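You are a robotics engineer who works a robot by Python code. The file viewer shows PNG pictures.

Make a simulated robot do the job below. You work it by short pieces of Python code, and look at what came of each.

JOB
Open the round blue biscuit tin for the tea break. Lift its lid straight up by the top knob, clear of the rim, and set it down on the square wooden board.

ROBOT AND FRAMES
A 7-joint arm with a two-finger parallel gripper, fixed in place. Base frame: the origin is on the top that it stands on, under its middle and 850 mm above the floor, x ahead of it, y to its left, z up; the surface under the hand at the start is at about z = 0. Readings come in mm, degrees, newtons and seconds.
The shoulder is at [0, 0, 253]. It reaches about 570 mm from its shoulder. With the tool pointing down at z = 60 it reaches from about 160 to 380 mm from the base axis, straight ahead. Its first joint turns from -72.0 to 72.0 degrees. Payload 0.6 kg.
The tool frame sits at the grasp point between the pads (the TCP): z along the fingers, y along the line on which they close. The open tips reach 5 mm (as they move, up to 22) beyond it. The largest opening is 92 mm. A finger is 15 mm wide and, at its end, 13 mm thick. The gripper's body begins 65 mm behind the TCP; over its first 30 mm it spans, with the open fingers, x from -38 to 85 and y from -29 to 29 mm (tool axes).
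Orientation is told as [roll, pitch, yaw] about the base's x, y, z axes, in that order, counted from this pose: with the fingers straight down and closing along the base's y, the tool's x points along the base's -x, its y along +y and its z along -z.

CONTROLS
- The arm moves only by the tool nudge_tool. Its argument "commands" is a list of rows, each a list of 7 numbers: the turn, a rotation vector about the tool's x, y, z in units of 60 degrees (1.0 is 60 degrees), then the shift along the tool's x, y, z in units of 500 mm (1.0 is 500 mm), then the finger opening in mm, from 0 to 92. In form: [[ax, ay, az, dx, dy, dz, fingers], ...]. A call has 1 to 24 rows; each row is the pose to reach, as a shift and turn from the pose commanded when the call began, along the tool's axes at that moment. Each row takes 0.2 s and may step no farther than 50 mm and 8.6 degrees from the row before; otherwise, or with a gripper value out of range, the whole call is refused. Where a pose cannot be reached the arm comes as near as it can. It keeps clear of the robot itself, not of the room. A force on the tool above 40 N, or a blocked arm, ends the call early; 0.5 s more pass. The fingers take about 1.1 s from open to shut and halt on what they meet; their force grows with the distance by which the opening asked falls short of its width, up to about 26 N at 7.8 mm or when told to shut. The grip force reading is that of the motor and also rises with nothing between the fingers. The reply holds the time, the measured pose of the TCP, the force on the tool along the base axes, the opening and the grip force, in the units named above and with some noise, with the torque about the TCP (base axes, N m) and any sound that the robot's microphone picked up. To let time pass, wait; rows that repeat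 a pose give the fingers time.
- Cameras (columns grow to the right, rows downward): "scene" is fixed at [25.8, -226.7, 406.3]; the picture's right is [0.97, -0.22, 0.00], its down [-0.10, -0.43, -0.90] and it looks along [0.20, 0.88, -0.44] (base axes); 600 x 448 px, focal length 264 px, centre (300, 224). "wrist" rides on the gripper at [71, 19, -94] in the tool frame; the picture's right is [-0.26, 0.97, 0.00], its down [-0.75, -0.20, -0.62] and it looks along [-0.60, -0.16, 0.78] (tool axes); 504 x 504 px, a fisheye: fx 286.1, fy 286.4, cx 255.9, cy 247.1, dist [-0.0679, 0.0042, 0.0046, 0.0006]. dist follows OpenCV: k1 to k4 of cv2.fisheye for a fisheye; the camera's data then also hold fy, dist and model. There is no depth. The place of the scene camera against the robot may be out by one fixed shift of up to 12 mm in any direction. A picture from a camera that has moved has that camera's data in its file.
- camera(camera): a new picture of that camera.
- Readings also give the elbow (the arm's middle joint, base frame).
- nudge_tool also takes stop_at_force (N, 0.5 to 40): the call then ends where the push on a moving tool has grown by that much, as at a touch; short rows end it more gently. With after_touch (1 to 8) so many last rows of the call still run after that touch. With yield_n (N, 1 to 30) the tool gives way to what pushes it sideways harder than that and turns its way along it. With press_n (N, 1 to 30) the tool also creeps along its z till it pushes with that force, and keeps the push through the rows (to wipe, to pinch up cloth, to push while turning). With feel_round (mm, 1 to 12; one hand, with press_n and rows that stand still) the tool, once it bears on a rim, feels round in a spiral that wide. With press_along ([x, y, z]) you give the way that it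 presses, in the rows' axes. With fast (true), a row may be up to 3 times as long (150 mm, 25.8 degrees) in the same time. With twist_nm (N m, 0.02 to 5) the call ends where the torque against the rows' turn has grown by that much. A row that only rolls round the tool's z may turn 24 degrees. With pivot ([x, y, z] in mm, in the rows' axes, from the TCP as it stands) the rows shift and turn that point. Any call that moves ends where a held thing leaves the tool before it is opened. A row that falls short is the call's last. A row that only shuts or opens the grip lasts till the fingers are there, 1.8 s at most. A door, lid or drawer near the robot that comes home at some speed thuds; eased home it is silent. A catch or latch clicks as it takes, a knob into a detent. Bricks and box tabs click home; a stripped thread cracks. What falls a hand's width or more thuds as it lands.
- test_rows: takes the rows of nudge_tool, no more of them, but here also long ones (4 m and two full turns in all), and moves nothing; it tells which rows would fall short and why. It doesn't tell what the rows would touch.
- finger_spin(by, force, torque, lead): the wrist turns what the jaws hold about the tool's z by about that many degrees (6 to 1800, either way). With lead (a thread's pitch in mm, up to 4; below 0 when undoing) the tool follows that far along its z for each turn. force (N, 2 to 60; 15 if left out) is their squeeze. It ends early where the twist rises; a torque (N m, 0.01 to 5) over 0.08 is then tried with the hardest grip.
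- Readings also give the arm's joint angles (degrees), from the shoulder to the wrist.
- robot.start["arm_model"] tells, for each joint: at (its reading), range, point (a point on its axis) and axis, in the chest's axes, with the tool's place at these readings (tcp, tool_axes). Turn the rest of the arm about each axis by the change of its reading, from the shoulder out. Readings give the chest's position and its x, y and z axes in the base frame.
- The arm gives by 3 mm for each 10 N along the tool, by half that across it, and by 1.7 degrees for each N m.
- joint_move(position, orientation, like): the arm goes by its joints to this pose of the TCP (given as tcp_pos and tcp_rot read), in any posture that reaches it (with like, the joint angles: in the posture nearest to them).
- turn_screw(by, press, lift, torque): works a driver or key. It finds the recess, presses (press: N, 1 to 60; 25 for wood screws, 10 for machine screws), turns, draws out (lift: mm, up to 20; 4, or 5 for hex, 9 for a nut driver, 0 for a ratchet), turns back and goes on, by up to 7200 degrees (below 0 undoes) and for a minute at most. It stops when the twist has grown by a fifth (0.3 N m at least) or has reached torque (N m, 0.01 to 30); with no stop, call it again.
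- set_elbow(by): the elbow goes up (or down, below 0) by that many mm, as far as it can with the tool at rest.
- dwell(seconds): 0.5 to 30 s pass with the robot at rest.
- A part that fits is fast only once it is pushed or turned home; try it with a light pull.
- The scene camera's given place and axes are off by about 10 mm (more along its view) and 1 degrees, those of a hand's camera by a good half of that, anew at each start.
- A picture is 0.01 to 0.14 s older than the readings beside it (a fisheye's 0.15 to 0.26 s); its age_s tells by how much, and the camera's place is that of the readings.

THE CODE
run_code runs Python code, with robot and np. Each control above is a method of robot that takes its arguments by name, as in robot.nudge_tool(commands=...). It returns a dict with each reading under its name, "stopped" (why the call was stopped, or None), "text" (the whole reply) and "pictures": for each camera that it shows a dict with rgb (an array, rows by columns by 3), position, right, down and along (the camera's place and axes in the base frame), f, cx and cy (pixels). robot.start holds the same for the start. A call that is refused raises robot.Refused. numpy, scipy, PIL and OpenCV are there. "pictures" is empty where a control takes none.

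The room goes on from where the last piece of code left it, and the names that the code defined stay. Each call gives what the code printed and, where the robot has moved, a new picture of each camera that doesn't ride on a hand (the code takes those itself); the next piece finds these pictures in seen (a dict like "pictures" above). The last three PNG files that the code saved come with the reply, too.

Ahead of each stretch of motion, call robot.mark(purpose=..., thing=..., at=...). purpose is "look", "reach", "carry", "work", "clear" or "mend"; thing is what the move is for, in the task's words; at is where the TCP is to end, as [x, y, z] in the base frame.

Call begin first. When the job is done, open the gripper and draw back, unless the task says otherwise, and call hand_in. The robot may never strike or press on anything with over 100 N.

Request:
begin()

```text
The code runs in /workdir/runs/start0.
time: 0.0
tcp_pos: [158.6, 216.5, 273.1]
tcp_rot: [0.0, -0.1, 0.1]
wrist_force: [-0.5, 0.4, 0.3]
ft_torque: [0.03, 0.0, -0.03]
gripper_width: 92.2
gripper_force: 0.0
joint angles: [-54.0, 17.3, 0.0, 71.0, 0.2, 91.8, 53.7]
elbow: [45.3, 64.5, 428.5]
chest position: [1.1, 0.1, 252.0]
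chest axes: [[1.0, 0.0, 0.0], [0.0, 1.0, 0.0], [0.0, 0.0, 1.0]]
at 0 s; pictures: scene
```

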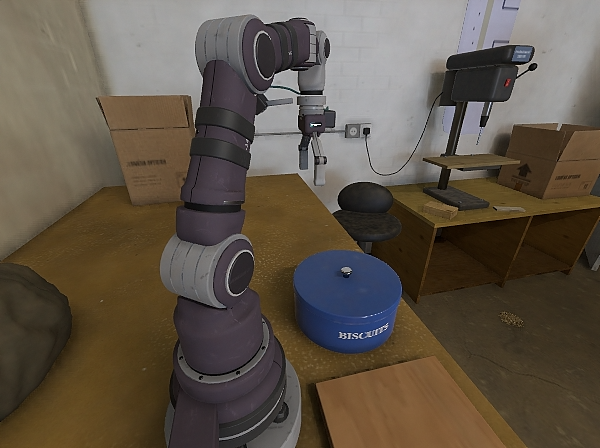

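```python
from PIL import Image
import cv2
print(robot.start.keys())
print(robot.start['arm_model'])
s=robot.camera(camera='scene'); w=robot.camera(camera='wrist')
ps=s['pictures']['scene']; pw=w['pictures']['wrist']
for p in (ps,pw):
    print({k:v for k,v in p.items() if k!='rgb'})
Image.fromarray(ps['rgb']).resize((1800,1344),Image.LANCZOS).save('s0.png')
Image.fromarray(pw['rgb']).resize((1260,1260),Image.LANCZOS).save('w0.png')
print(w['text'])
```

```text
dict_keys(['stopped', 'text', 'time', 'tcp_pos', 'tcp_rot', 'wrist_force', 'ft_torque', 'gripper_width', 'gripper_force', 'joint angles', 'elbow', 'chest position', 'chest axes', 'pictures', 'arm_model'])
{'at': [-54.01, 17.27, -0.02, 70.97, 0.25, 91.76, 53.74], 'range': [[-69.0, 69.0], [-84.0, 118.0], [-147.0, 147.0], [2.0, 147.0], [-84.0, 84.0], [-115.0, 115.0], [-172.0, 172.0]], 'point': [[0.0, 0.0, -103.0], [0.0, 0.0, 0.0], [9.9, 13.7, 54.4], [45.8, 63.1, 174.7], [129.4, 178.1, 201.7], [157.3, 216.0, 203.2], [157.3, 216.0, 145.2]], 'axis': [[0.0, 0.0, -1.0], [-0.8091, 0.5876, 0.0], [0.1745, 0.2402, 0.9549], [-0.8089, 0.588, -0.0001], [0.0181, 0.0248, -0.9995], [-0.8063, 0.5914, 0.0], [0.0, 0.0, -1.0]], 'slides': [False, False, False, False, False, False, False], 'tcp': [157.3, 216.1, 19.2], 'tool_axes': [[-1.0, -0.0001, 0.0], [-0.0001, 1.0, 0.0], [0.0, 0.0, -1.0]]}
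{'position': array([  25.8, -226.7,  406.3]), 'right': array([ 0.975 , -0.2223,  0.    ]), 'down': array([-0.0972, -0.4262, -0.8994]), 'along': array([ 0.1999,  0.8769, -0.4371]), 'f': 264.4, 'cx': 300.0, 'cy': 224.0, 'age_s': 0.041}
{'position': array([ 86.5, 235.9, 366.1]), 'right': array([ 2.619e-01,  9.651e-01, -6.000e-04]), 'down': array([ 0.753 , -0.204 ,  0.6256]), 'along': array([ 0.6036, -0.1643, -0.7802]), 'f': 286.1, 'cx': 255.9, 'cy': 247.1, 'fy': 286.4, 'dist': array([-0.0679,  0.0042,  0.0046,  0.0006]), 'model': 'fisheye', 'age_s': 0.229}
taken
at 0 s; pictures: s0.png, w0.png
```

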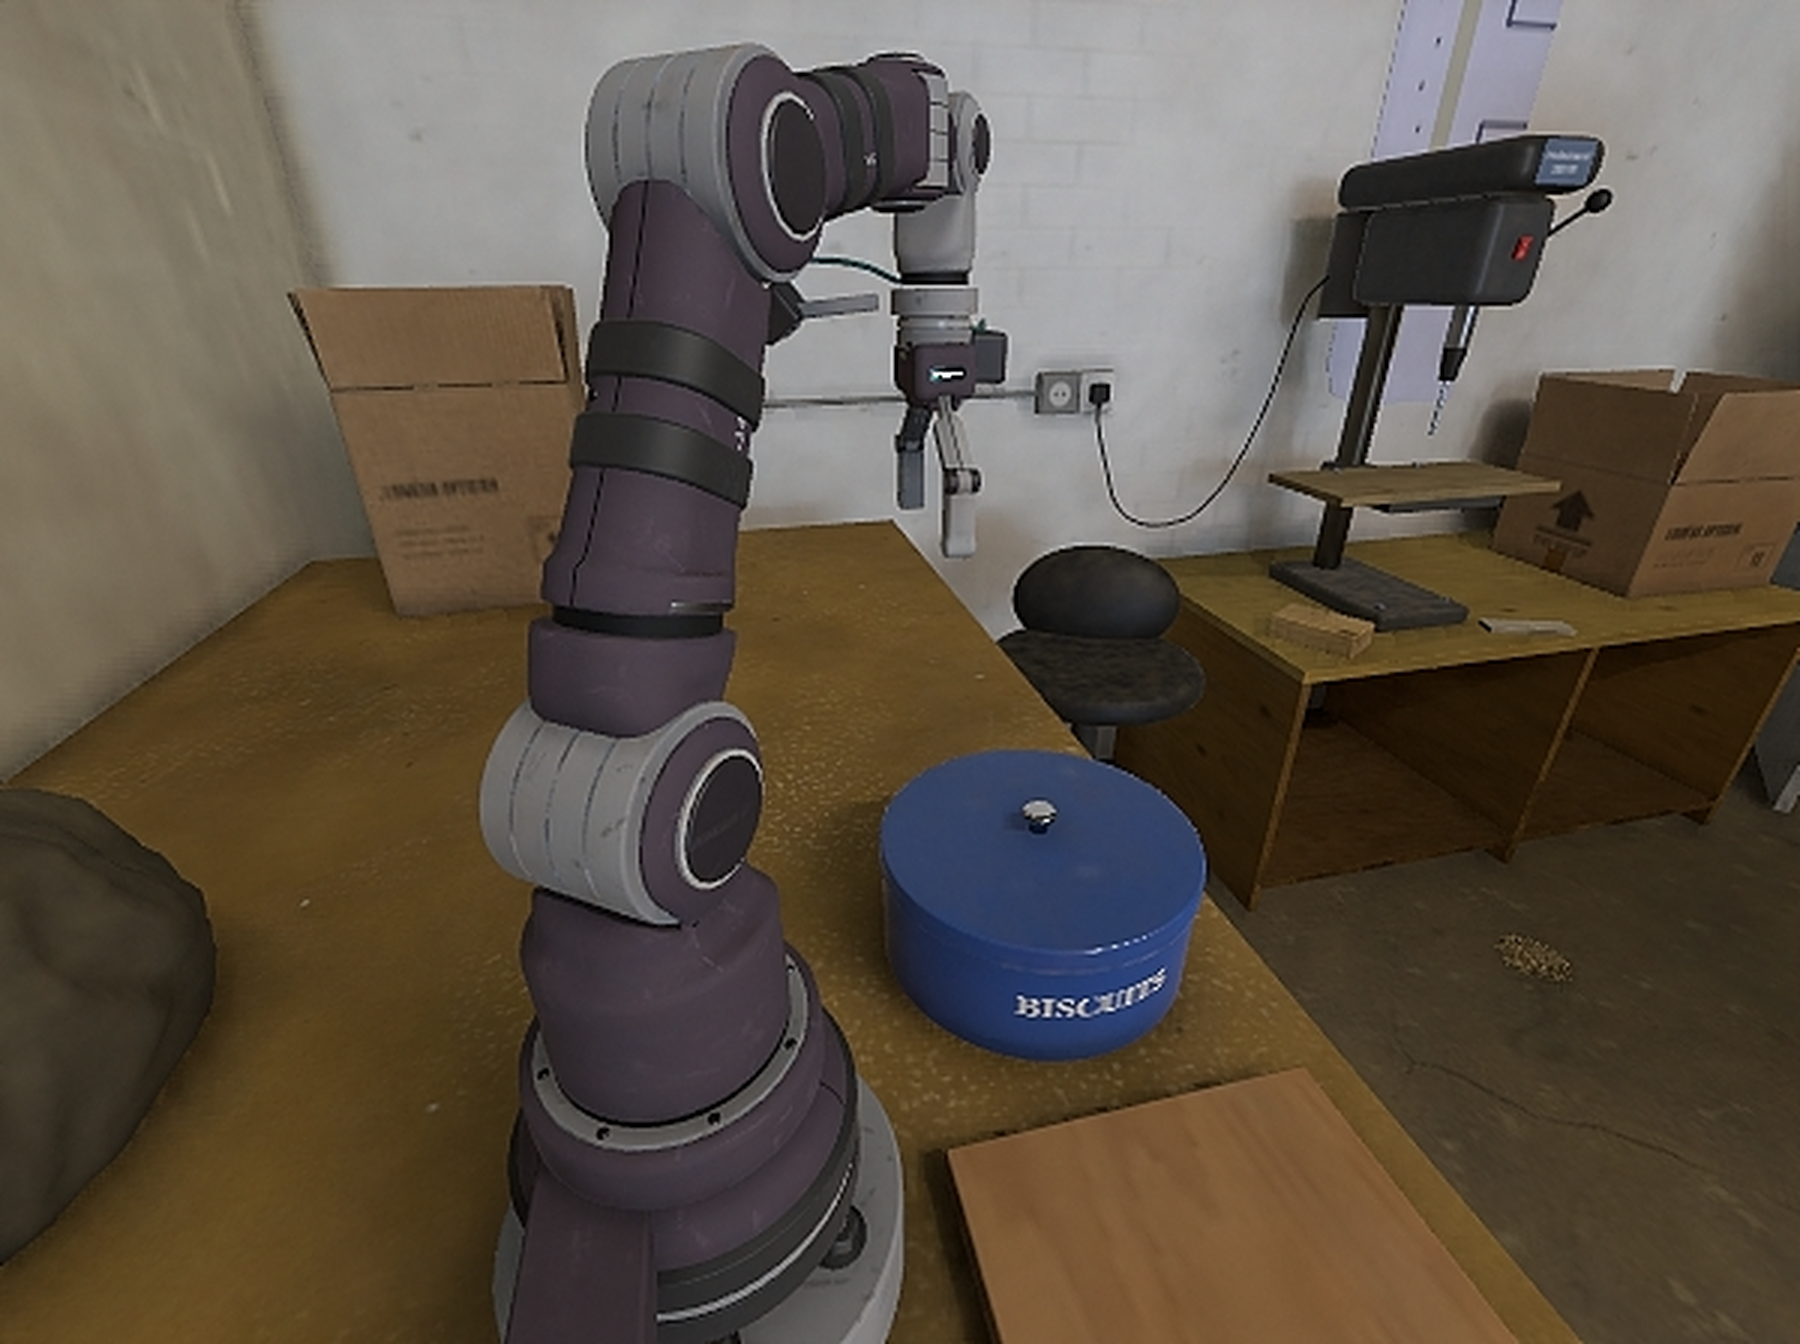

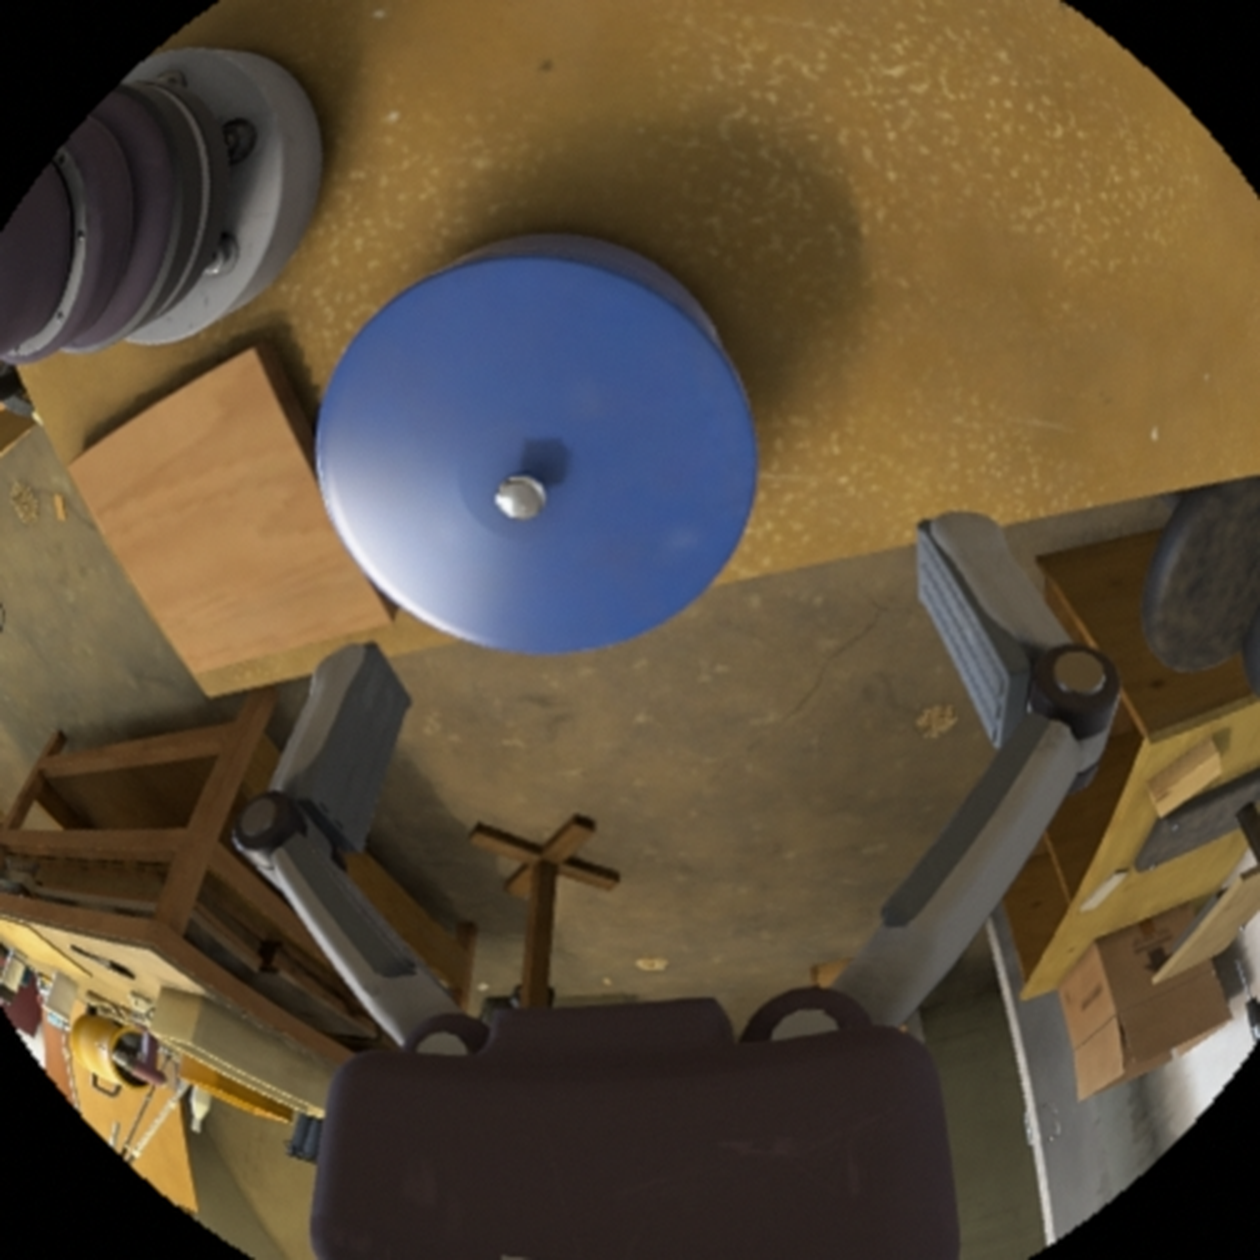

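```python
def ray(p,u,v):
    if p.get('model')=='fisheye':
        K=np.array([[p['f'],0,p['cx']],[0,p['fy'],p['cy']],[0,0,1.]])
        xd=(u-p['cx'])/p['f']; yd=(v-p['cy'])/p['fy']
        rd=np.hypot(xd,yd); th=rd; k=p['dist']
        for _ in range(30):
            th=rd/(1+k[0]*th**2+k[1]*th**4+k[2]*th**6+k[3]*th**8)
        d=np.array([np.sin(th)*xd/max(rd,1e-9),np.sin(th)*yd/max(rd,1e-9),np.cos(th)])
    else:
        d=np.array([(u-p['cx'])/p['f'],(v-p['cy'])/p['f'],1.])
    d=d[0]*p['right']+d[1]*p['down']+d[2]*p['along']
    return np.array(p['position']),d/np.linalg.norm(d)
def proj(p,X):
    X=np.atleast_2d(X)-p['position']
    x=X@p['right'];y=X@p['down'];z=X@p['along']
    if p.get('model')=='fisheye':
        r=np.hypot(x,y); th=np.arctan2(r,z);k=p['dist']
        rd=th*(1+k[0]*th**2+k[1]*th**4+k[2]*th**6+k[3]*th**8)
        return np.c_[p['cx']+p['f']*rd*x/r,p['cy']+p['fy']*rd*y/r]
    return np.c_[p['cx']+p['f']*x/z,p['cy']+p['f']*y/z]
def tri(*rays):
    A=np.zeros((3,3));b=np.zeros(3)
    for o,d in rays:
        M=np.eye(3)-np.outer(d,d);A+=M;b+=M@o
    X=np.linalg.solve(A,b)
    return X,[np.linalg.norm(np.cross(X-o,d)) for o,d in rays]
def onz(r,z):
    o,d=r; return o+d*(z-o[2])/d[2]
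S=lambda u,v: ray(ps,(u+.5)/3-.5,(v+.5)/3-.5)
W=lambda u,v: ray(pw,(u+.5)/2.5-.5,(v+.5)/2.5-.5)
np.set_printoptions(precision=1,suppress=True)
print('knob',tri(S(1039,812),W(520,498)))
print('board c1',tri(S(948,1151),W(254,349)))
print('board c2',tri(S(1304,1069),W(391,622)))
for z in (0,10,15,20):
    print(z,[onz(W(*q),z) for q in [(254,349),(391,622),(197,672),(70,466)]],[onz(S(*q),z) for q in [(948,1151),(1304,1069)]])
Image.fromarray(ps['rgb'][235:370,280:415]).resize((1080,1080),Image.BICUBIC).save('s0c.png')
Image.fromarray(pw['rgb'][80:280,115:315]).resize((1200,1200),Image.BICUBIC).save('w0c.png')
```

```text
knob (array([204.5, 152.4, 112.7]), [np.float64(3.9893450660851033), np.float64(3.9893450660851046)])
board c1 (array([108.3,  10. ,  24.4]), [np.float64(4.770460991771574), np.float64(4.770460991771567)])
board c2 (array([306.3,  10.2,  26.9]), [np.float64(2.91396305473291), np.float64(2.913963054732872)])
0 [array([114.9,  -7.1,   0. ]), array([327.5,  -9. ,   0. ]), array([ 327.6, -218.6,    0. ]), array([ 115.9, -216.7,    0. ])] [array([108.4,  25.1,   0. ]), array([322.3,  26. ,   0. ])]
10 [array([114.2,  -0.5,  10. ]), array([320.9,  -2.3,  10. ]), array([ 321. , -206.2,   10. ]), array([ 115.1, -204.3,   10. ])] [array([106.4,  18.9,  10. ]), array([315. ,  19.8,  10. ])]
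15 [array([113.8,   2.8,  15. ]), array([317.6,   1.1,  15. ]), array([ 317.7, -200. ,   15. ]), array([ 114.7, -198.2,   15. ])] [array([105.4,  15.8,  15. ]), array([311.4,  16.7,  15. ])]
20 [array([113.4,   6.2,  20. ]), array([314.3,   4.4,  20. ]), array([ 314.4, -193.8,   20. ]), array([ 114.3, -192. ,   20. ])] [array([104.4,  12.7,  20. ]), array([307.7,  13.6,  20. ])]
at 0 s; pictures: s0c.png, w0c.png
```

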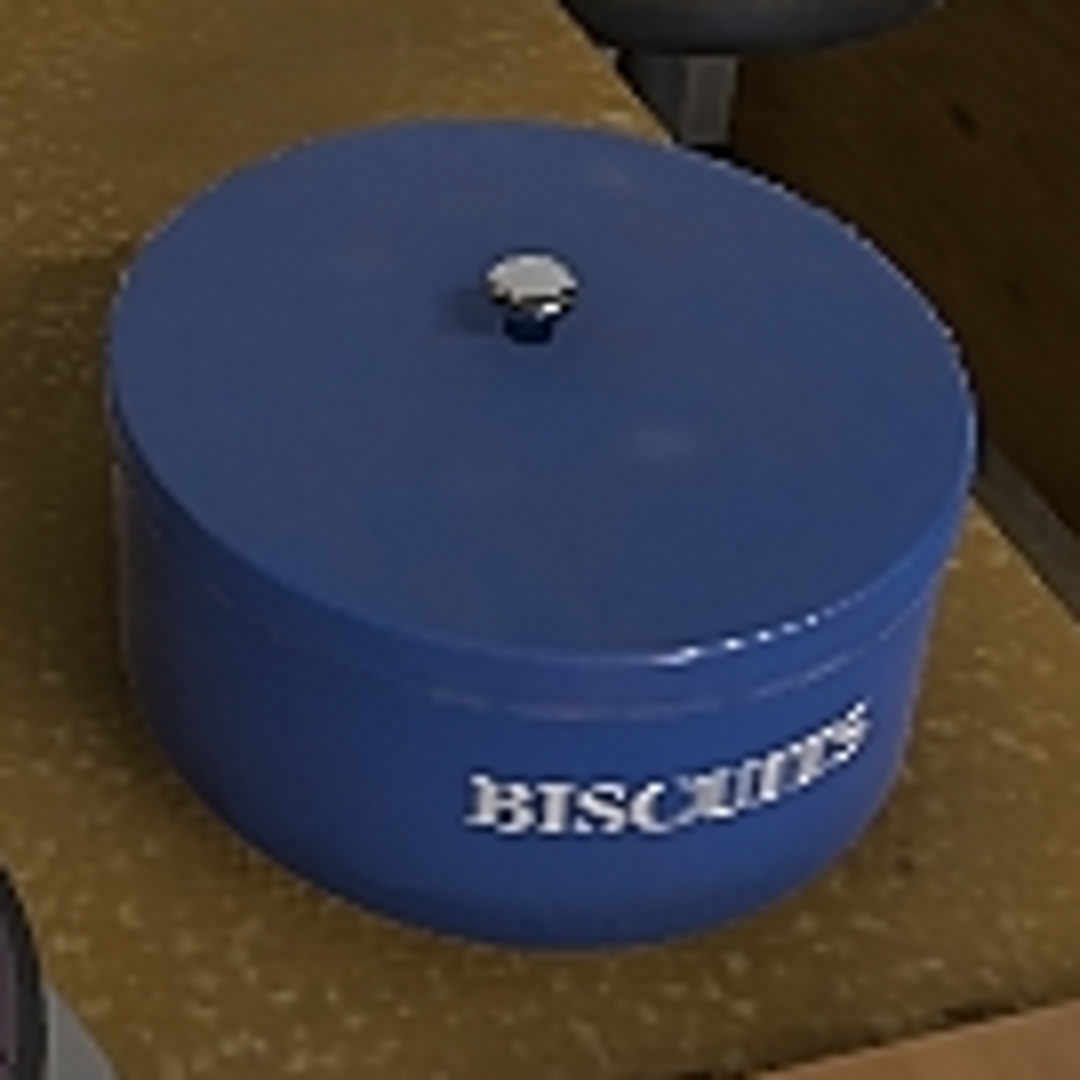

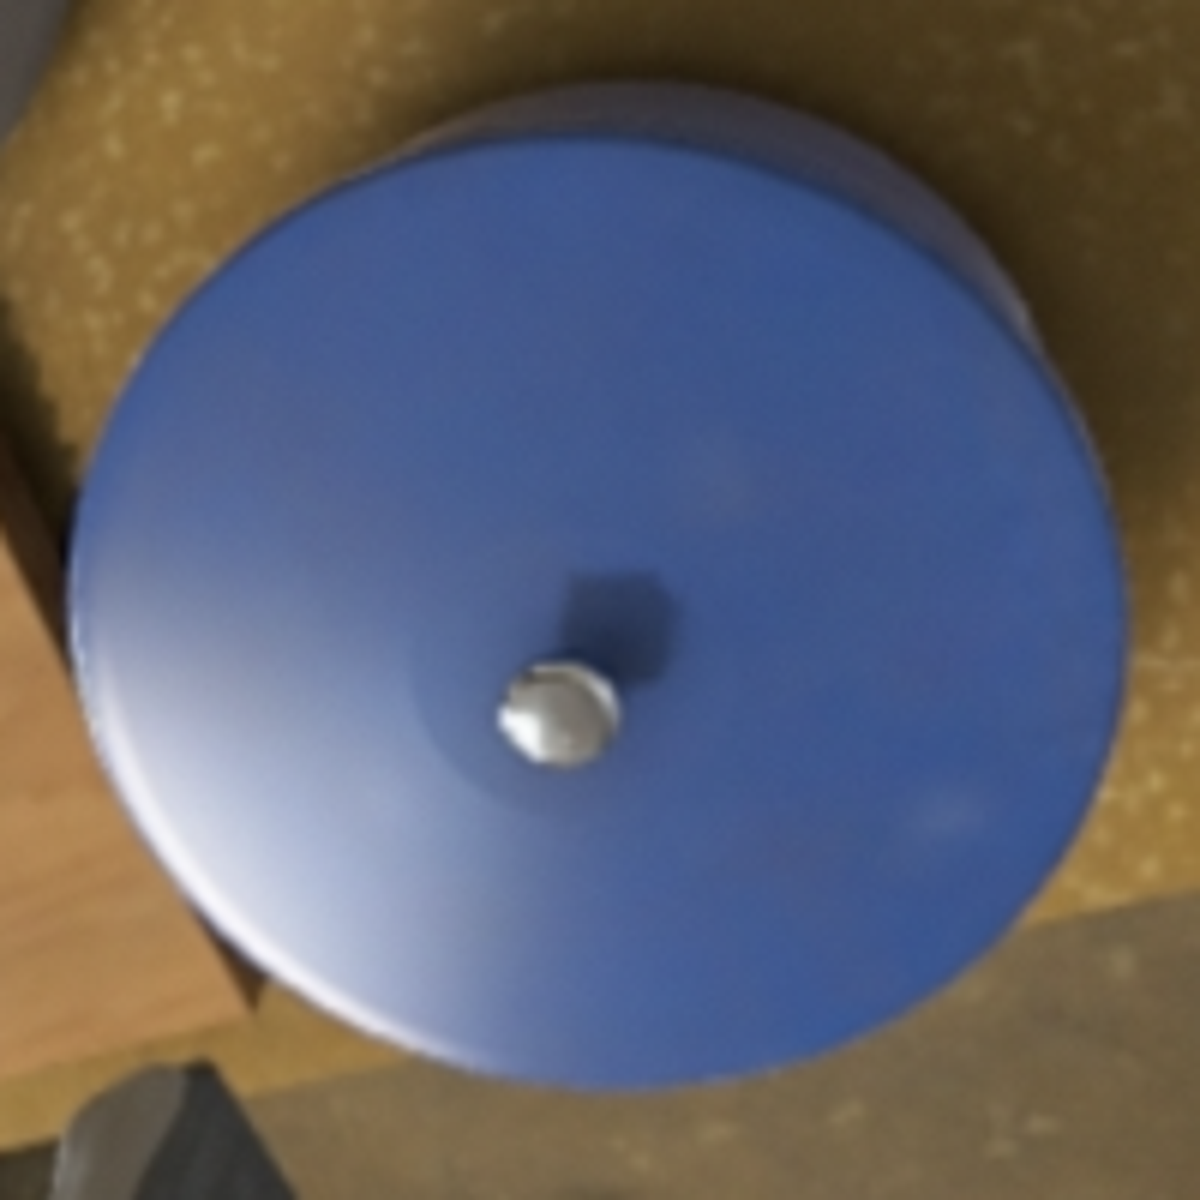

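```python
from scipy.optimize import least_squares
Sc=lambda u,v: ray(ps,280+(u+.5)/8-.5,235+(v+.5)/8-.5)
Wc=lambda u,v: ray(pw,115+(u+.5)/6-.5,80+(v+.5)/6-.5)
def circ(P):
    P=np.array(P)[:,:2];A=np.c_[2*P,np.ones(len(P))];s=np.linalg.lstsq(A,(P**2).sum(1),rcond=None)[0]
    r=np.sqrt(s[2]+s[0]**2+s[1]**2);return s[:2],round(r,1),round(np.std(np.linalg.norm(P-s[:2],axis=1)),2)
st=[(108,340),(135,262),(220,180),(330,133),(470,118),(600,127),(700,150),(830,212),(920,295),(972,410),(940,525),(820,618),(680,657),(560,660),(400,630),(250,560),(150,455)]
sb=[(170,760),(260,850),(400,922),(560,949),(700,930),(820,868),(880,800)]
wt=[(68,600),(100,440),(200,290),(350,187),(580,138),(800,178),(950,275),(1070,420),(1127,630),(1095,810),(990,965),(830,1060),(630,1092),(450,1070),(280,985),(150,850),(90,730)]
wb=[(480,110),(560,88),(650,80),(750,92),(850,135),(950,212)]
print('scene bottom',circ([onz(Sc(*q),0) for q in sb]))
print('wrist bottom',circ([onz(Wc(*q),0) for q in wb]))
for z in (80,85,90,95,100,105):
    print(z,circ([onz(Sc(*q),z) for q in st]),circ([onz(Wc(*q),z) for q in wt]))
for z in (100,105,110,115,120):
    print(z,onz(Wc(560,714),z),np.linalg.norm(onz(Wc(498,714),z)-onz(Wc(622,714),z)),onz(Sc(532,275),z),onz(Sc(529,330),z-18))
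print(proj(ps,[[158.6,216.5-52,268],[158.6,216.5+46,268]])*3+1)
print(proj(pw,[[158.6,216.5-46,268],[158.6,216.5+46,268]])*2.5+.75)
```

```text
scene bottom (array([205.5, 160.8]), np.float64(99.7), np.float64(0.19))
wrist bottom (array([208. , 152.3]), np.float64(94.0), np.float64(0.21))
80 (array([210.8, 171.5]), np.float64(105.9), np.float64(1.08)) (array([218. , 146.7]), np.float64(104.9), np.float64(0.6))
85 (array([208. , 165.4]), np.float64(104.2), np.float64(1.06)) (array([215.7, 148.3]), np.float64(103.1), np.float64(0.59))
90 (array([205.2, 159.3]), np.float64(102.6), np.float64(1.04)) (array([213.4, 149.8]), np.float64(101.3), np.float64(0.58))
95 (array([202.3, 153.2]), np.float64(101.0), np.float64(1.03)) (array([211.1, 151.4]), np.float64(99.4), np.float64(0.57))
100 (array([199.5, 147.1]), np.float64(99.4), np.float64(1.01)) (array([208.8, 152.9]), np.float64(97.6), np.float64(0.55))
105 (array([196.6, 141. ]), np.float64(97.7), np.float64(0.99)) (array([206.5, 154.5]), np.float64(95.8), np.float64(0.54))
100 [214.7 147.7 100. ] 22.618443812824122 [209.2 170.9 100. ] [210.5 172.5  82. ]
105 [212.3 149.3 105. ] 22.193444868577174 [206.2 164.4 105. ] [207.7 166.3  87. ]
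110 [209.9 151.  110. ] 21.768445924330177 [203.2 157.9 110. ] [204.8 160.2  92. ]
115 [207.5 152.7 115. ] 21.343446980083225 [200.2 151.4 115. ] [202. 154.  97.]
120 [205.1 154.3 120. ] 20.91844803583622 [197.2 144.9 120. ] [199.1 147.9 102. ]
[[979.4 571.1]
 [932.9 523.9]]
[[409.4 651.3]
 [900.3 545.6]]
at 0 s; pictures: none, as the robot has not moved
```

```python
Rt=np.diag([-1.,1,-1])
cmd=np.array([158.6,216.5,273.1])
def rows_for(pts,gr):
    return [[0,0,0,*((Rt.T@(np.array(p)-cmd))/500).tolist(),float(g)] for p,g in zip(pts,gr)]
def ease(n):
    t=np.arange(1,n+1)/n; return t*t*(3-2*t)
def go(pts,gr,**kw):
    global cmd
    r=robot.nudge_tool(commands=rows_for(pts,gr),**kw)
    cmd=np.array(pts[-1],float) if not r['stopped'] else np.array(r['tcp_pos'],float)
    print(r['text']); return r
print(robot.test_rows(commands=rows_for([[208,152,165],[208,152,110],[208,152,165],[214,-95,165],[214,-95,45]],[50]*5))['text'])
tgt=np.array([208,152,162.])
e=ease(8)
c=np.array([203,158,235.])
pts=[(1-s)**2*cmd+2*s*(1-s)*c+s*s*tgt for s in e]
robot.mark(purpose='reach',thing='top knob of the biscuit tin lid',at=tgt.tolist())
r=go(pts,92+(48-92)*np.arange(1,9)/8)
pw1=robot.camera(camera='wrist')['pictures']['wrist']; ps1=robot.camera(camera='scene')['pictures']['scene']
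print({k:v for k,v in pw1.items() if k!='rgb'})
Image.fromarray(pw1['rgb']).resize((1260,1260),Image.LANCZOS).save('w1.png')
Image.fromarray(ps1['rgb'][170:370,250:450]).resize((1200,1200),Image.BICUBIC).save('s1c.png')
```

```text
every row is in reach
time: 2.1
tcp_pos: [205.4, 152.1, 161.1]
tcp_rot: [0.2, -0.1, 0.0]
wrist_force: [0.2, -1.2, -0.4]
ft_torque: [0.0, 0.01, 0.03]
gripper_width: 47.5
gripper_force: 0.1
joint angles: [-41.2, 18.9, -7.0, 102.9, -4.6, 58.1, 38.4]
elbow: [62.6, 54.0, 424.9]
joints allow a turn about the tool's z of: [140.0, -220.0]
chest position: [1.1, 0.1, 252.0]
chest axes: [[1.0, 0.0, 0.0], [0.0, 1.0, 0.0], [0.0, 0.0, 1.0]]
{'position': array([136.2, 170.1, 255.2]), 'right': array([0.3, 1. , 0. ]), 'down': array([ 0.8, -0.2,  0.6]), 'along': array([ 0.6, -0.2, -0.8]), 'f': 286.1, 'cx': 255.9, 'cy': 247.1, 'fy': 286.4, 'dist': array([-0.1,  0. ,  0. ,  0. ]), 'model': 'fisheye', 'age_s': 0.24}
at 2 s; pictures: scene, w1.png, s1c.png
```

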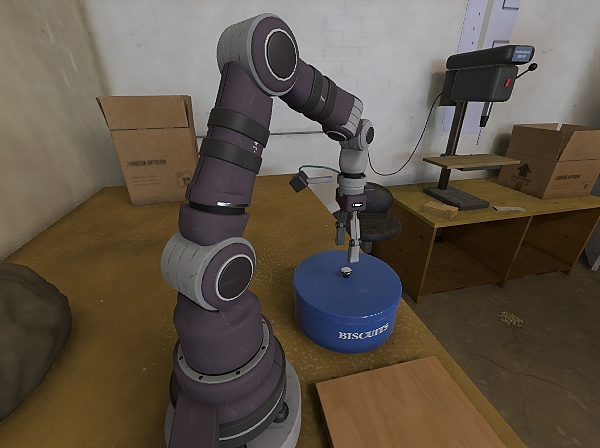

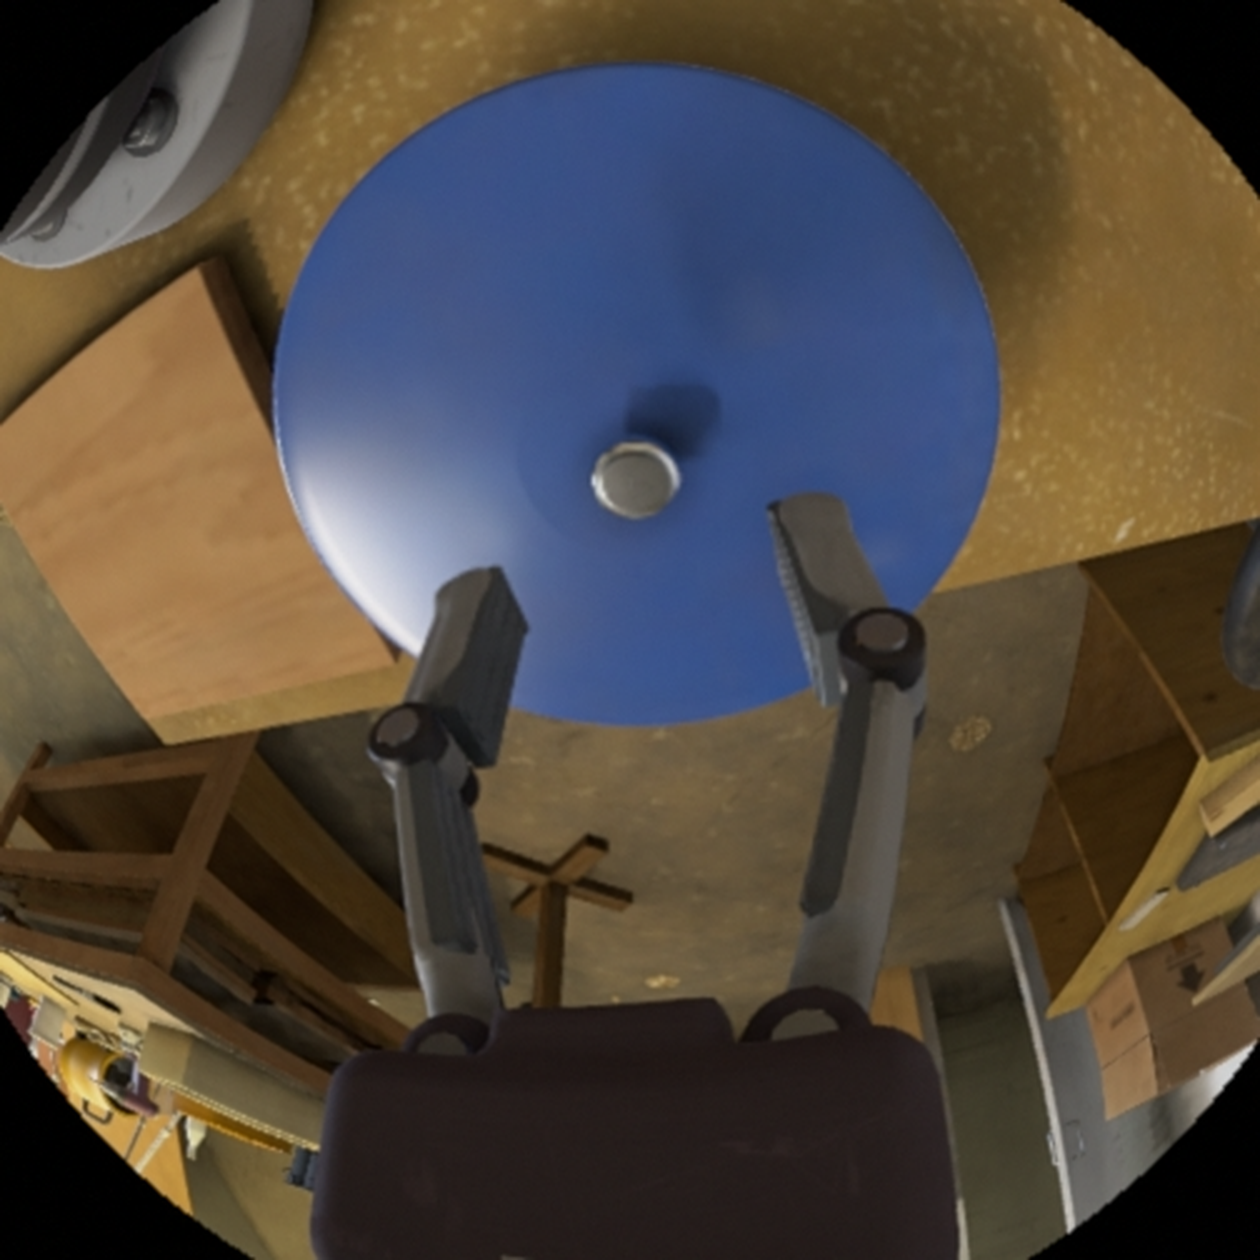

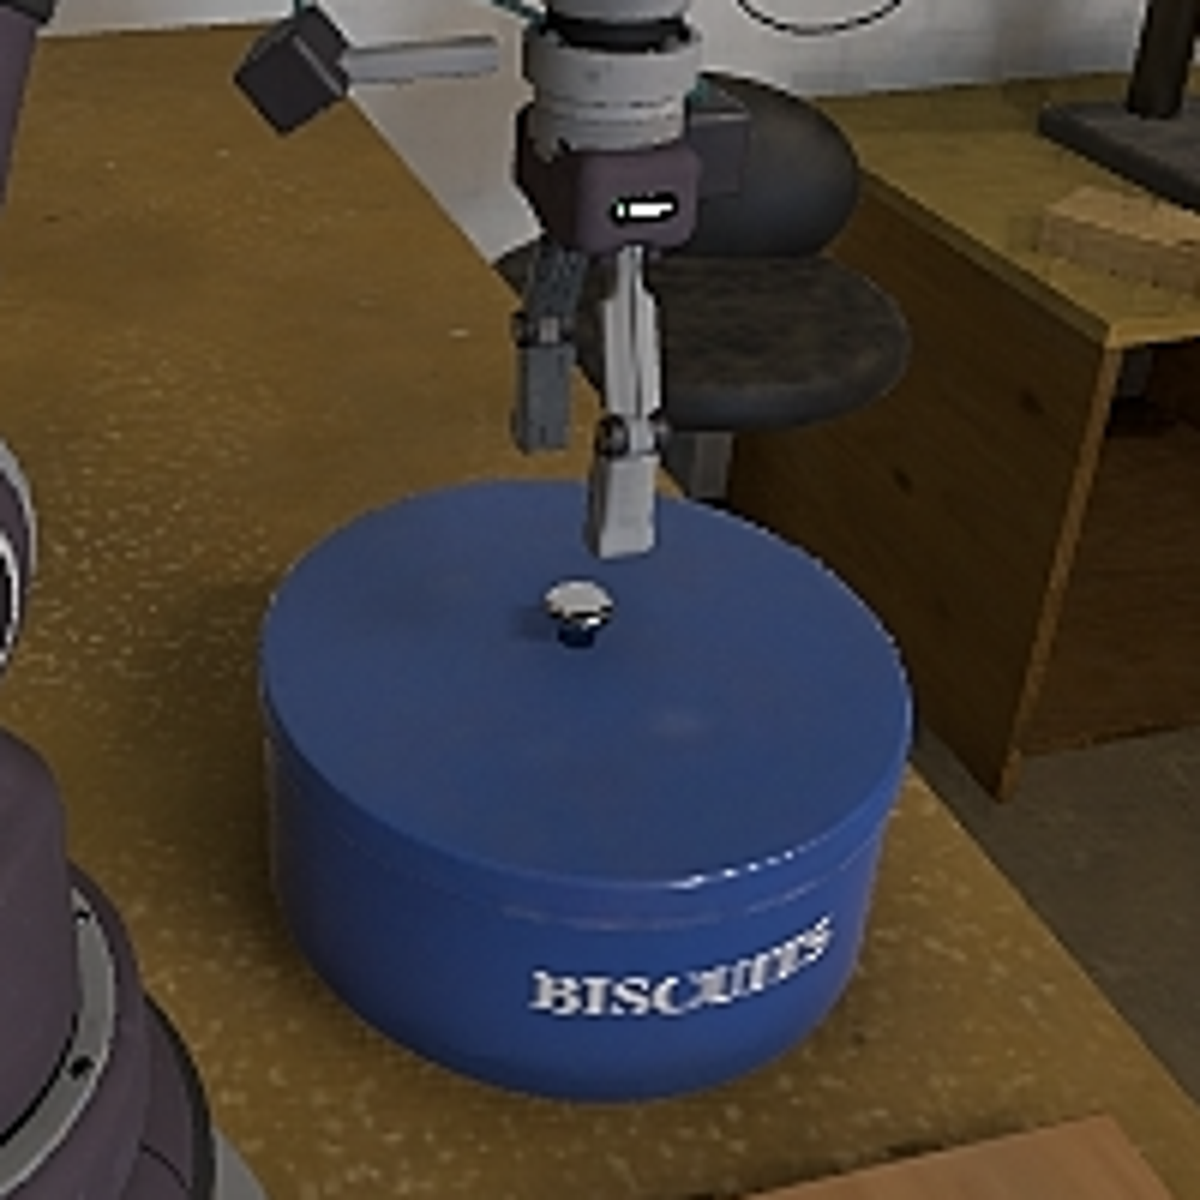

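```python
np.set_printoptions(precision=2,suppress=True)
W1=lambda u,v: ray(pw1,(u+.5)/2.5-.5,(v+.5)/2.5-.5)
S1=lambda u,v: ray(ps1,250+(u+.5)/6-.5,170+(v+.5)/6-.5)
print('knob',tri(Wc(560,714),W1(636,479)))
print('c1',tri(W(254,349),W1(199,268)),'c2',tri(W(391,622),W1(395,664)),'c3',tri(W(197,672),W1(146,719)))
wt1=[(274,400),(300,275),(380,160),(500,90),(640,63),(780,88),(900,170),(975,275),(1001,400),(970,535),(800,692),(650,726),(520,710),(380,628),(305,530)]
for z in (90,95,100,105): print(z,circ([onz(Wc(*q),z) for q in wt]),circ([onz(W1(*q),z) for q in wt1]))
for z in (105,110,115,120): print(z,onz(W1(636,479),z),np.linalg.norm(onz(W1(591,479),z)-onz(W1(681,479),z)))
# finger tips in the hand picture: inner near corners
for q,y in (((499,567),152.1-23.75),((769,507),152.1+23.75),((527,628),152.1-23.75)):
    o,d=W1(*q); print('tip',o+d*(y-o[1])/d[1])
for z in (138,140,142,144,146): 
    print(z,onz(W1(499,567),z),onz(W1(769,507),z),onz(W1(527,628),z))
for i in range(4):
    q=robot.camera(camera='wrist'); print(q['pictures']['wrist']['position'],q['pictures']['wrist']['along']*100)
Image.fromarray(pw1['rgb'][150:300,170:360]).resize((1520,1200),Image.BICUBIC).save('w1c.png')
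acc=np.mean([robot.camera(camera='scene')['pictures']['scene']['rgb'].astype(float) for i in range(6)],0).astype(np.uint8)
Image.fromarray(acc[220:290,315:385]).resize((1120,1120),Image.BICUBIC).save('s1d.png')
```

```text
knob (array([212.69, 148.86, 103.29]), [np.float64(0.38599082821161673), np.float64(0.38599082821165714)])
c1 (array([113.01,   9.43,  24.89]), [np.float64(0.024151520958749513), np.float64(0.024151520958745242)]) c2 (array([315.86,   2.55,  17.65]), [np.float64(0.2499014031474571), np.float64(0.24990140314752068)]) c3 (array([ 310.62, -187.28,   25.25]), [np.float64(0.28762859456502443), np.float64(0.28762859456500844)])
90 (array([213.38, 149.83]), np.float64(101.3), np.float64(0.58)) (array([211.77, 149.47]), np.float64(100.5), np.float64(0.42))
95 (array([211.08, 151.39]), np.float64(99.4), np.float64(0.57)) (array([209.48, 150.09]), np.float64(97.5), np.float64(0.41))
100 (array([208.78, 152.95]), np.float64(97.6), np.float64(0.55)) (array([207.19, 150.72]), np.float64(94.4), np.float64(0.4))
105 (array([206.48, 154.51]), np.float64(95.8), np.float64(0.54)) (array([204.91, 151.34]), np.float64(91.4), np.float64(0.38))
105 [211.4  149.16 105.  ] 21.250007515275733
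110 [208.9  149.85 110.  ] 20.54261711862874
115 [206.39 150.55 115.  ] 19.835226721981723
120 [203.89 151.25 120.  ] 19.127836325334723
tip [197.09 128.35 153.62]
tip [197.77 175.85 153.26]
tip [211.25 128.35 153.75]
138 [206.46 121.93 138.  ] [206.99 176.71 138.  ] [222.91 121.87 138.  ]
140 [205.26 122.75 140.  ] [205.78 176.6  140.  ] [221.43 122.69 140.  ]
142 [204.06 123.57 142.  ] [204.58 176.49 142.  ] [219.95 123.51 142.  ]
144 [202.86 124.39 144.  ] [203.37 176.37 144.  ] [218.47 124.34 144.  ]
146 [201.66 125.22 146.  ] [202.16 176.26 146.  ] [216.99 125.16 146.  ]
[136.2 170.1 255.2] [ 60.36 -16.06 -78.09]
[136.2 170.1 255.2] [ 60.36 -16.06 -78.09]
[136.2 170.1 255.2] [ 60.36 -16.06 -78.09]
[136.2 170.1 255.2] [ 60.36 -16.06 -78.09]
at 2 s; pictures: w1c.png, s1d.png
```

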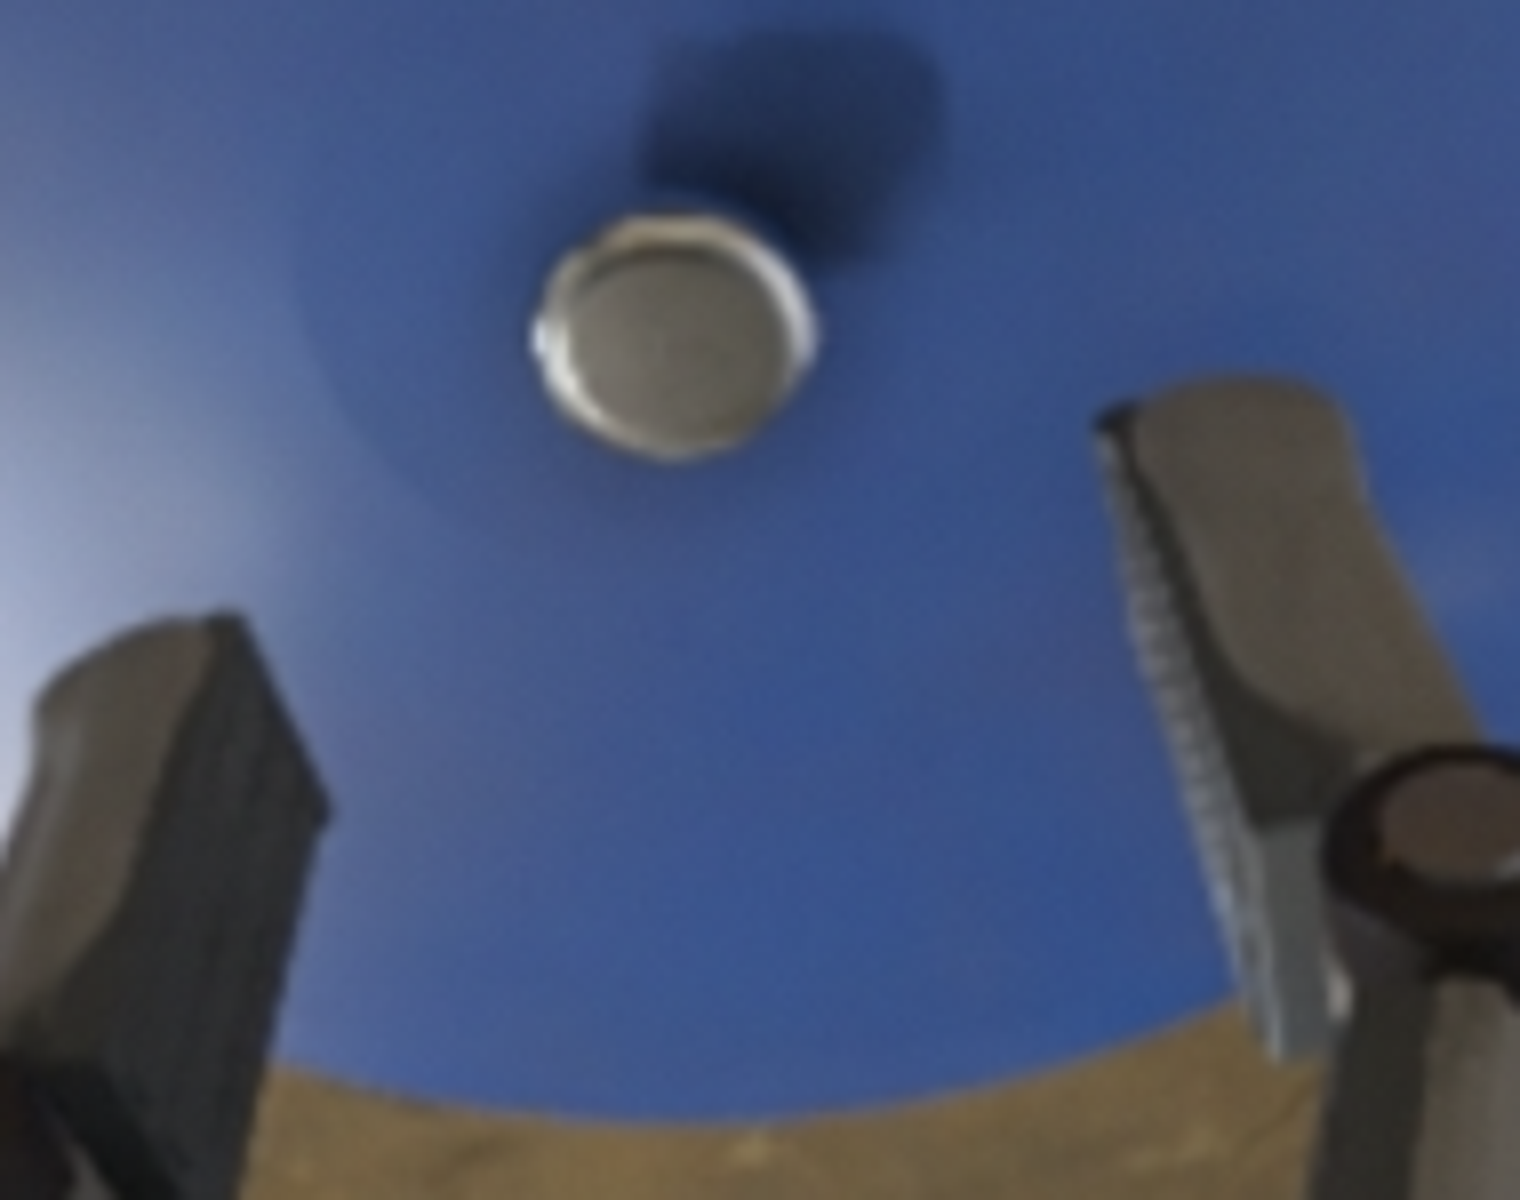

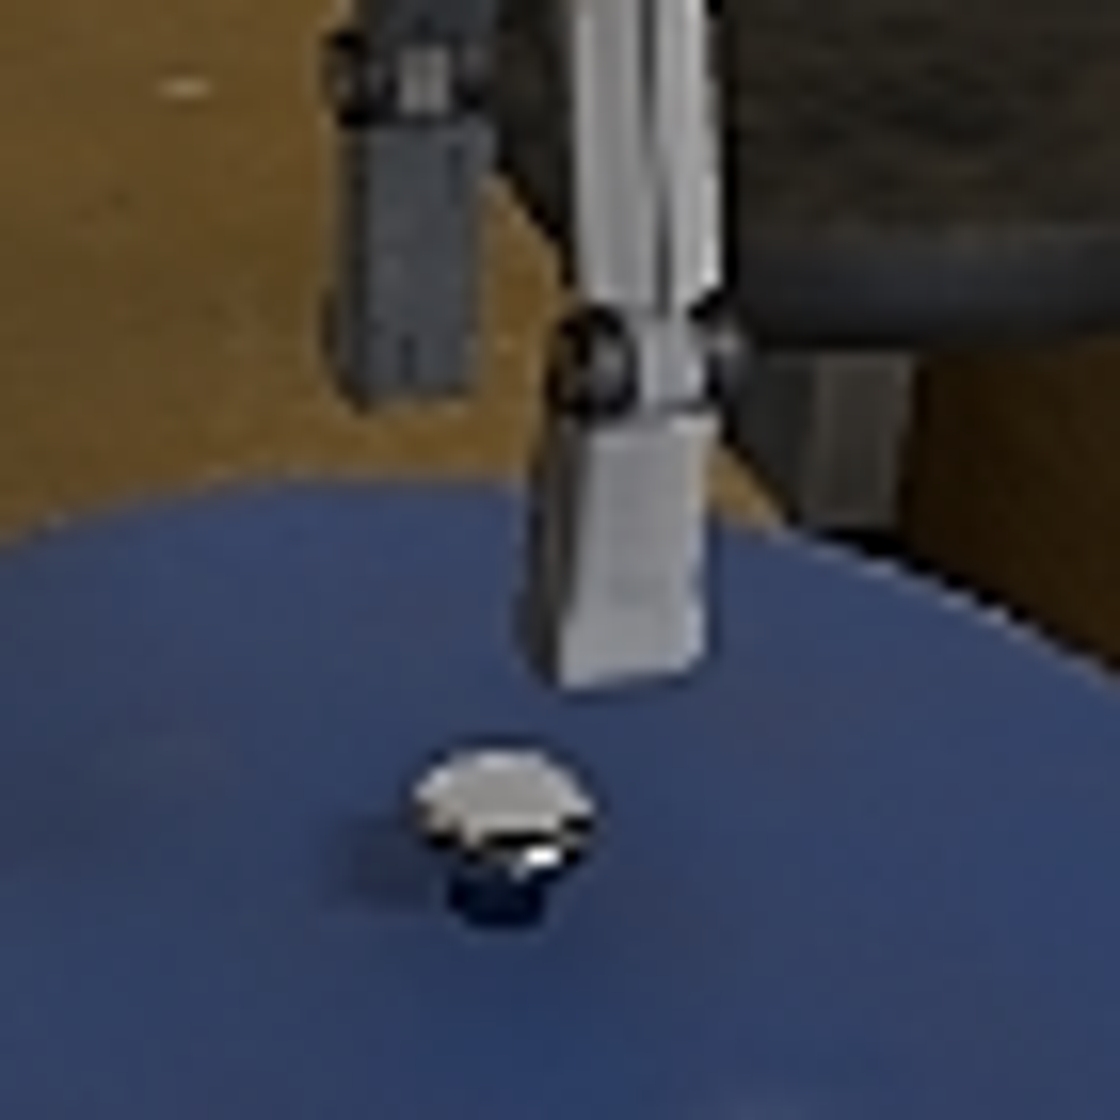

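```python
def tips(Wf,a,b,c,wd):
    best=None
    for z in np.arange(100,300,.05):
        A=onz(Wf(*a),z);B=onz(Wf(*b),z);e=abs(np.linalg.norm(A-B)-wd)
        if z<Wf(*a)[0][2] and (best is None or e<best[0]): best=(e,A,B,onz(Wf(*c),z))
    return [x-Wf(*a)[0] for x in best[1:]]
print(tips(W,(375,643),(920,524),(411,702),92.2))
print(tips(W1,(499,566),(767,506),(528,627),47.7))
S1d=lambda u,v: ray(ps1,315+(u+.5)/16-.5,220+(v+.5)/16-.5)
def ony(r,y):
    o,d=r;return o+d*(y-o[1])/d[1]
for dy in (-5,0,5,10):
    print(dy,'far tip',ony(S1d(412,406),151.6+24+dy),'near tip outer',ony(S1d(630,684),151.6-24-11+dy),'knob top',ony(S1d(503,792),149.5+dy),'stem base',ony(S1d(497,903),149.5+dy))
    print('   start far',ony(S(911,508),216.7+46+dy),'near',ony(S(961,555),216.7-46-11+dy))
Image.fromarray(pw['rgb'][180:360,80:460]).resize((1520,720),Image.BICUBIC).save('w0d.png')
```

```text
[array([ 61.86, -64.63, -88.75]), array([ 61.95,  27.57, -88.75]), array([ 76.66, -64.9 , -88.75])]
[array([  61.45,  -42.19, -102.85]), array([  61.85,    5.5 , -102.85]), array([  75.91,  -42.05, -102.85])]
-5 far tip [193.08 170.6  156.82] near tip outer [194.81 111.6  157.01] knob top [196.87 144.5  120.13] stem base [197.4 144.5 104.4]
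   start far [142.74 257.7  280.51] near [144.79 154.7  281.04]
0 far tip [195.18 175.6  153.68] near tip outer [197.31 116.6  153.32] knob top [199.17 149.5  116.27] stem base [199.71 149.5  100.33]
   start far [143.94 262.7  279.21] near [146.35 159.7  279.39]
5 far tip [197.29 180.6  150.54] near tip outer [199.8  121.6  149.64] knob top [201.48 154.5  112.42] stem base [202.02 154.5   96.27]
   start far [145.15 267.7  277.91] near [147.91 164.7  277.75]
10 far tip [199.39 185.6  147.4 ] near tip outer [202.3  126.6  145.95] knob top [203.78 159.5  108.56] stem base [204.33 159.5   92.2 ]
   start far [146.36 272.7  276.62] near [149.47 169.7  276.11]
at 2 s; pictures: w0d.png
```

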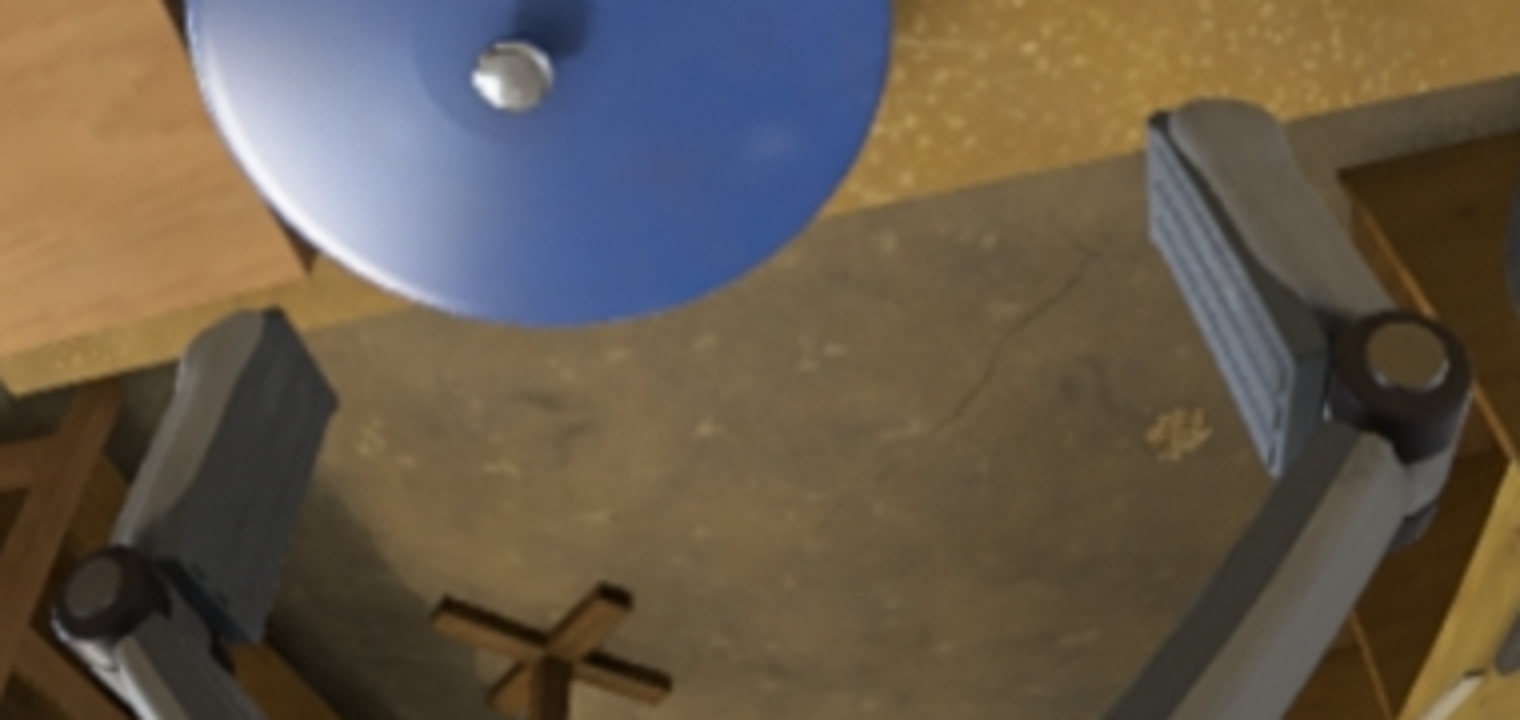

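```python
tgt=np.array([211,150.3,115.])
e=ease(6)
robot.mark(purpose='reach',thing='top knob of the biscuit tin lid',at=tgt.tolist())
p0=cmd.copy()
r=go([p0+(tgt-p0)*s for s in e],[44,40,36,36,36,36])
pw2=robot.camera(camera='wrist')['pictures']['wrist']; ps2=robot.camera(camera='scene')['pictures']['scene']
print(pw2['position'])
Image.fromarray(pw2['rgb'][150:300,170:360]).resize((1520,1200),Image.BICUBIC).save('w2c.png')
Image.fromarray(pw2['rgb']).resize((1260,1260),Image.LANCZOS).save('w2.png')
Image.fromarray(ps2['rgb'][230:300,315:385]).resize((1120,1120),Image.BICUBIC).save('s2d.png')
```

```text
time: 3.9
tcp_pos: [210.2, 149.9, 113.4]
tcp_rot: [0.2, -0.1, 0.0]
wrist_force: [-0.3, -1.0, -1.1]
ft_torque: [-0.02, -0.02, -0.03]
gripper_width: 35.9
gripper_force: 0.0
joint angles: [-40.3, 26.5, -6.9, 107.5, -4.6, 45.9, 37.3]
elbow: [83.6, 66.0, 413.5]
joints allow a turn about the tool's z of: [140.0, -220.0]
chest position: [1.1, 0.1, 252.0]
chest axes: [[1.0, 0.0, 0.0], [0.0, 1.0, 0.0], [0.0, 0.0, 1.0]]
[139.  168.7 206.7]
at 4 s; pictures: scene, w2c.png, w2.png, s2d.png
```

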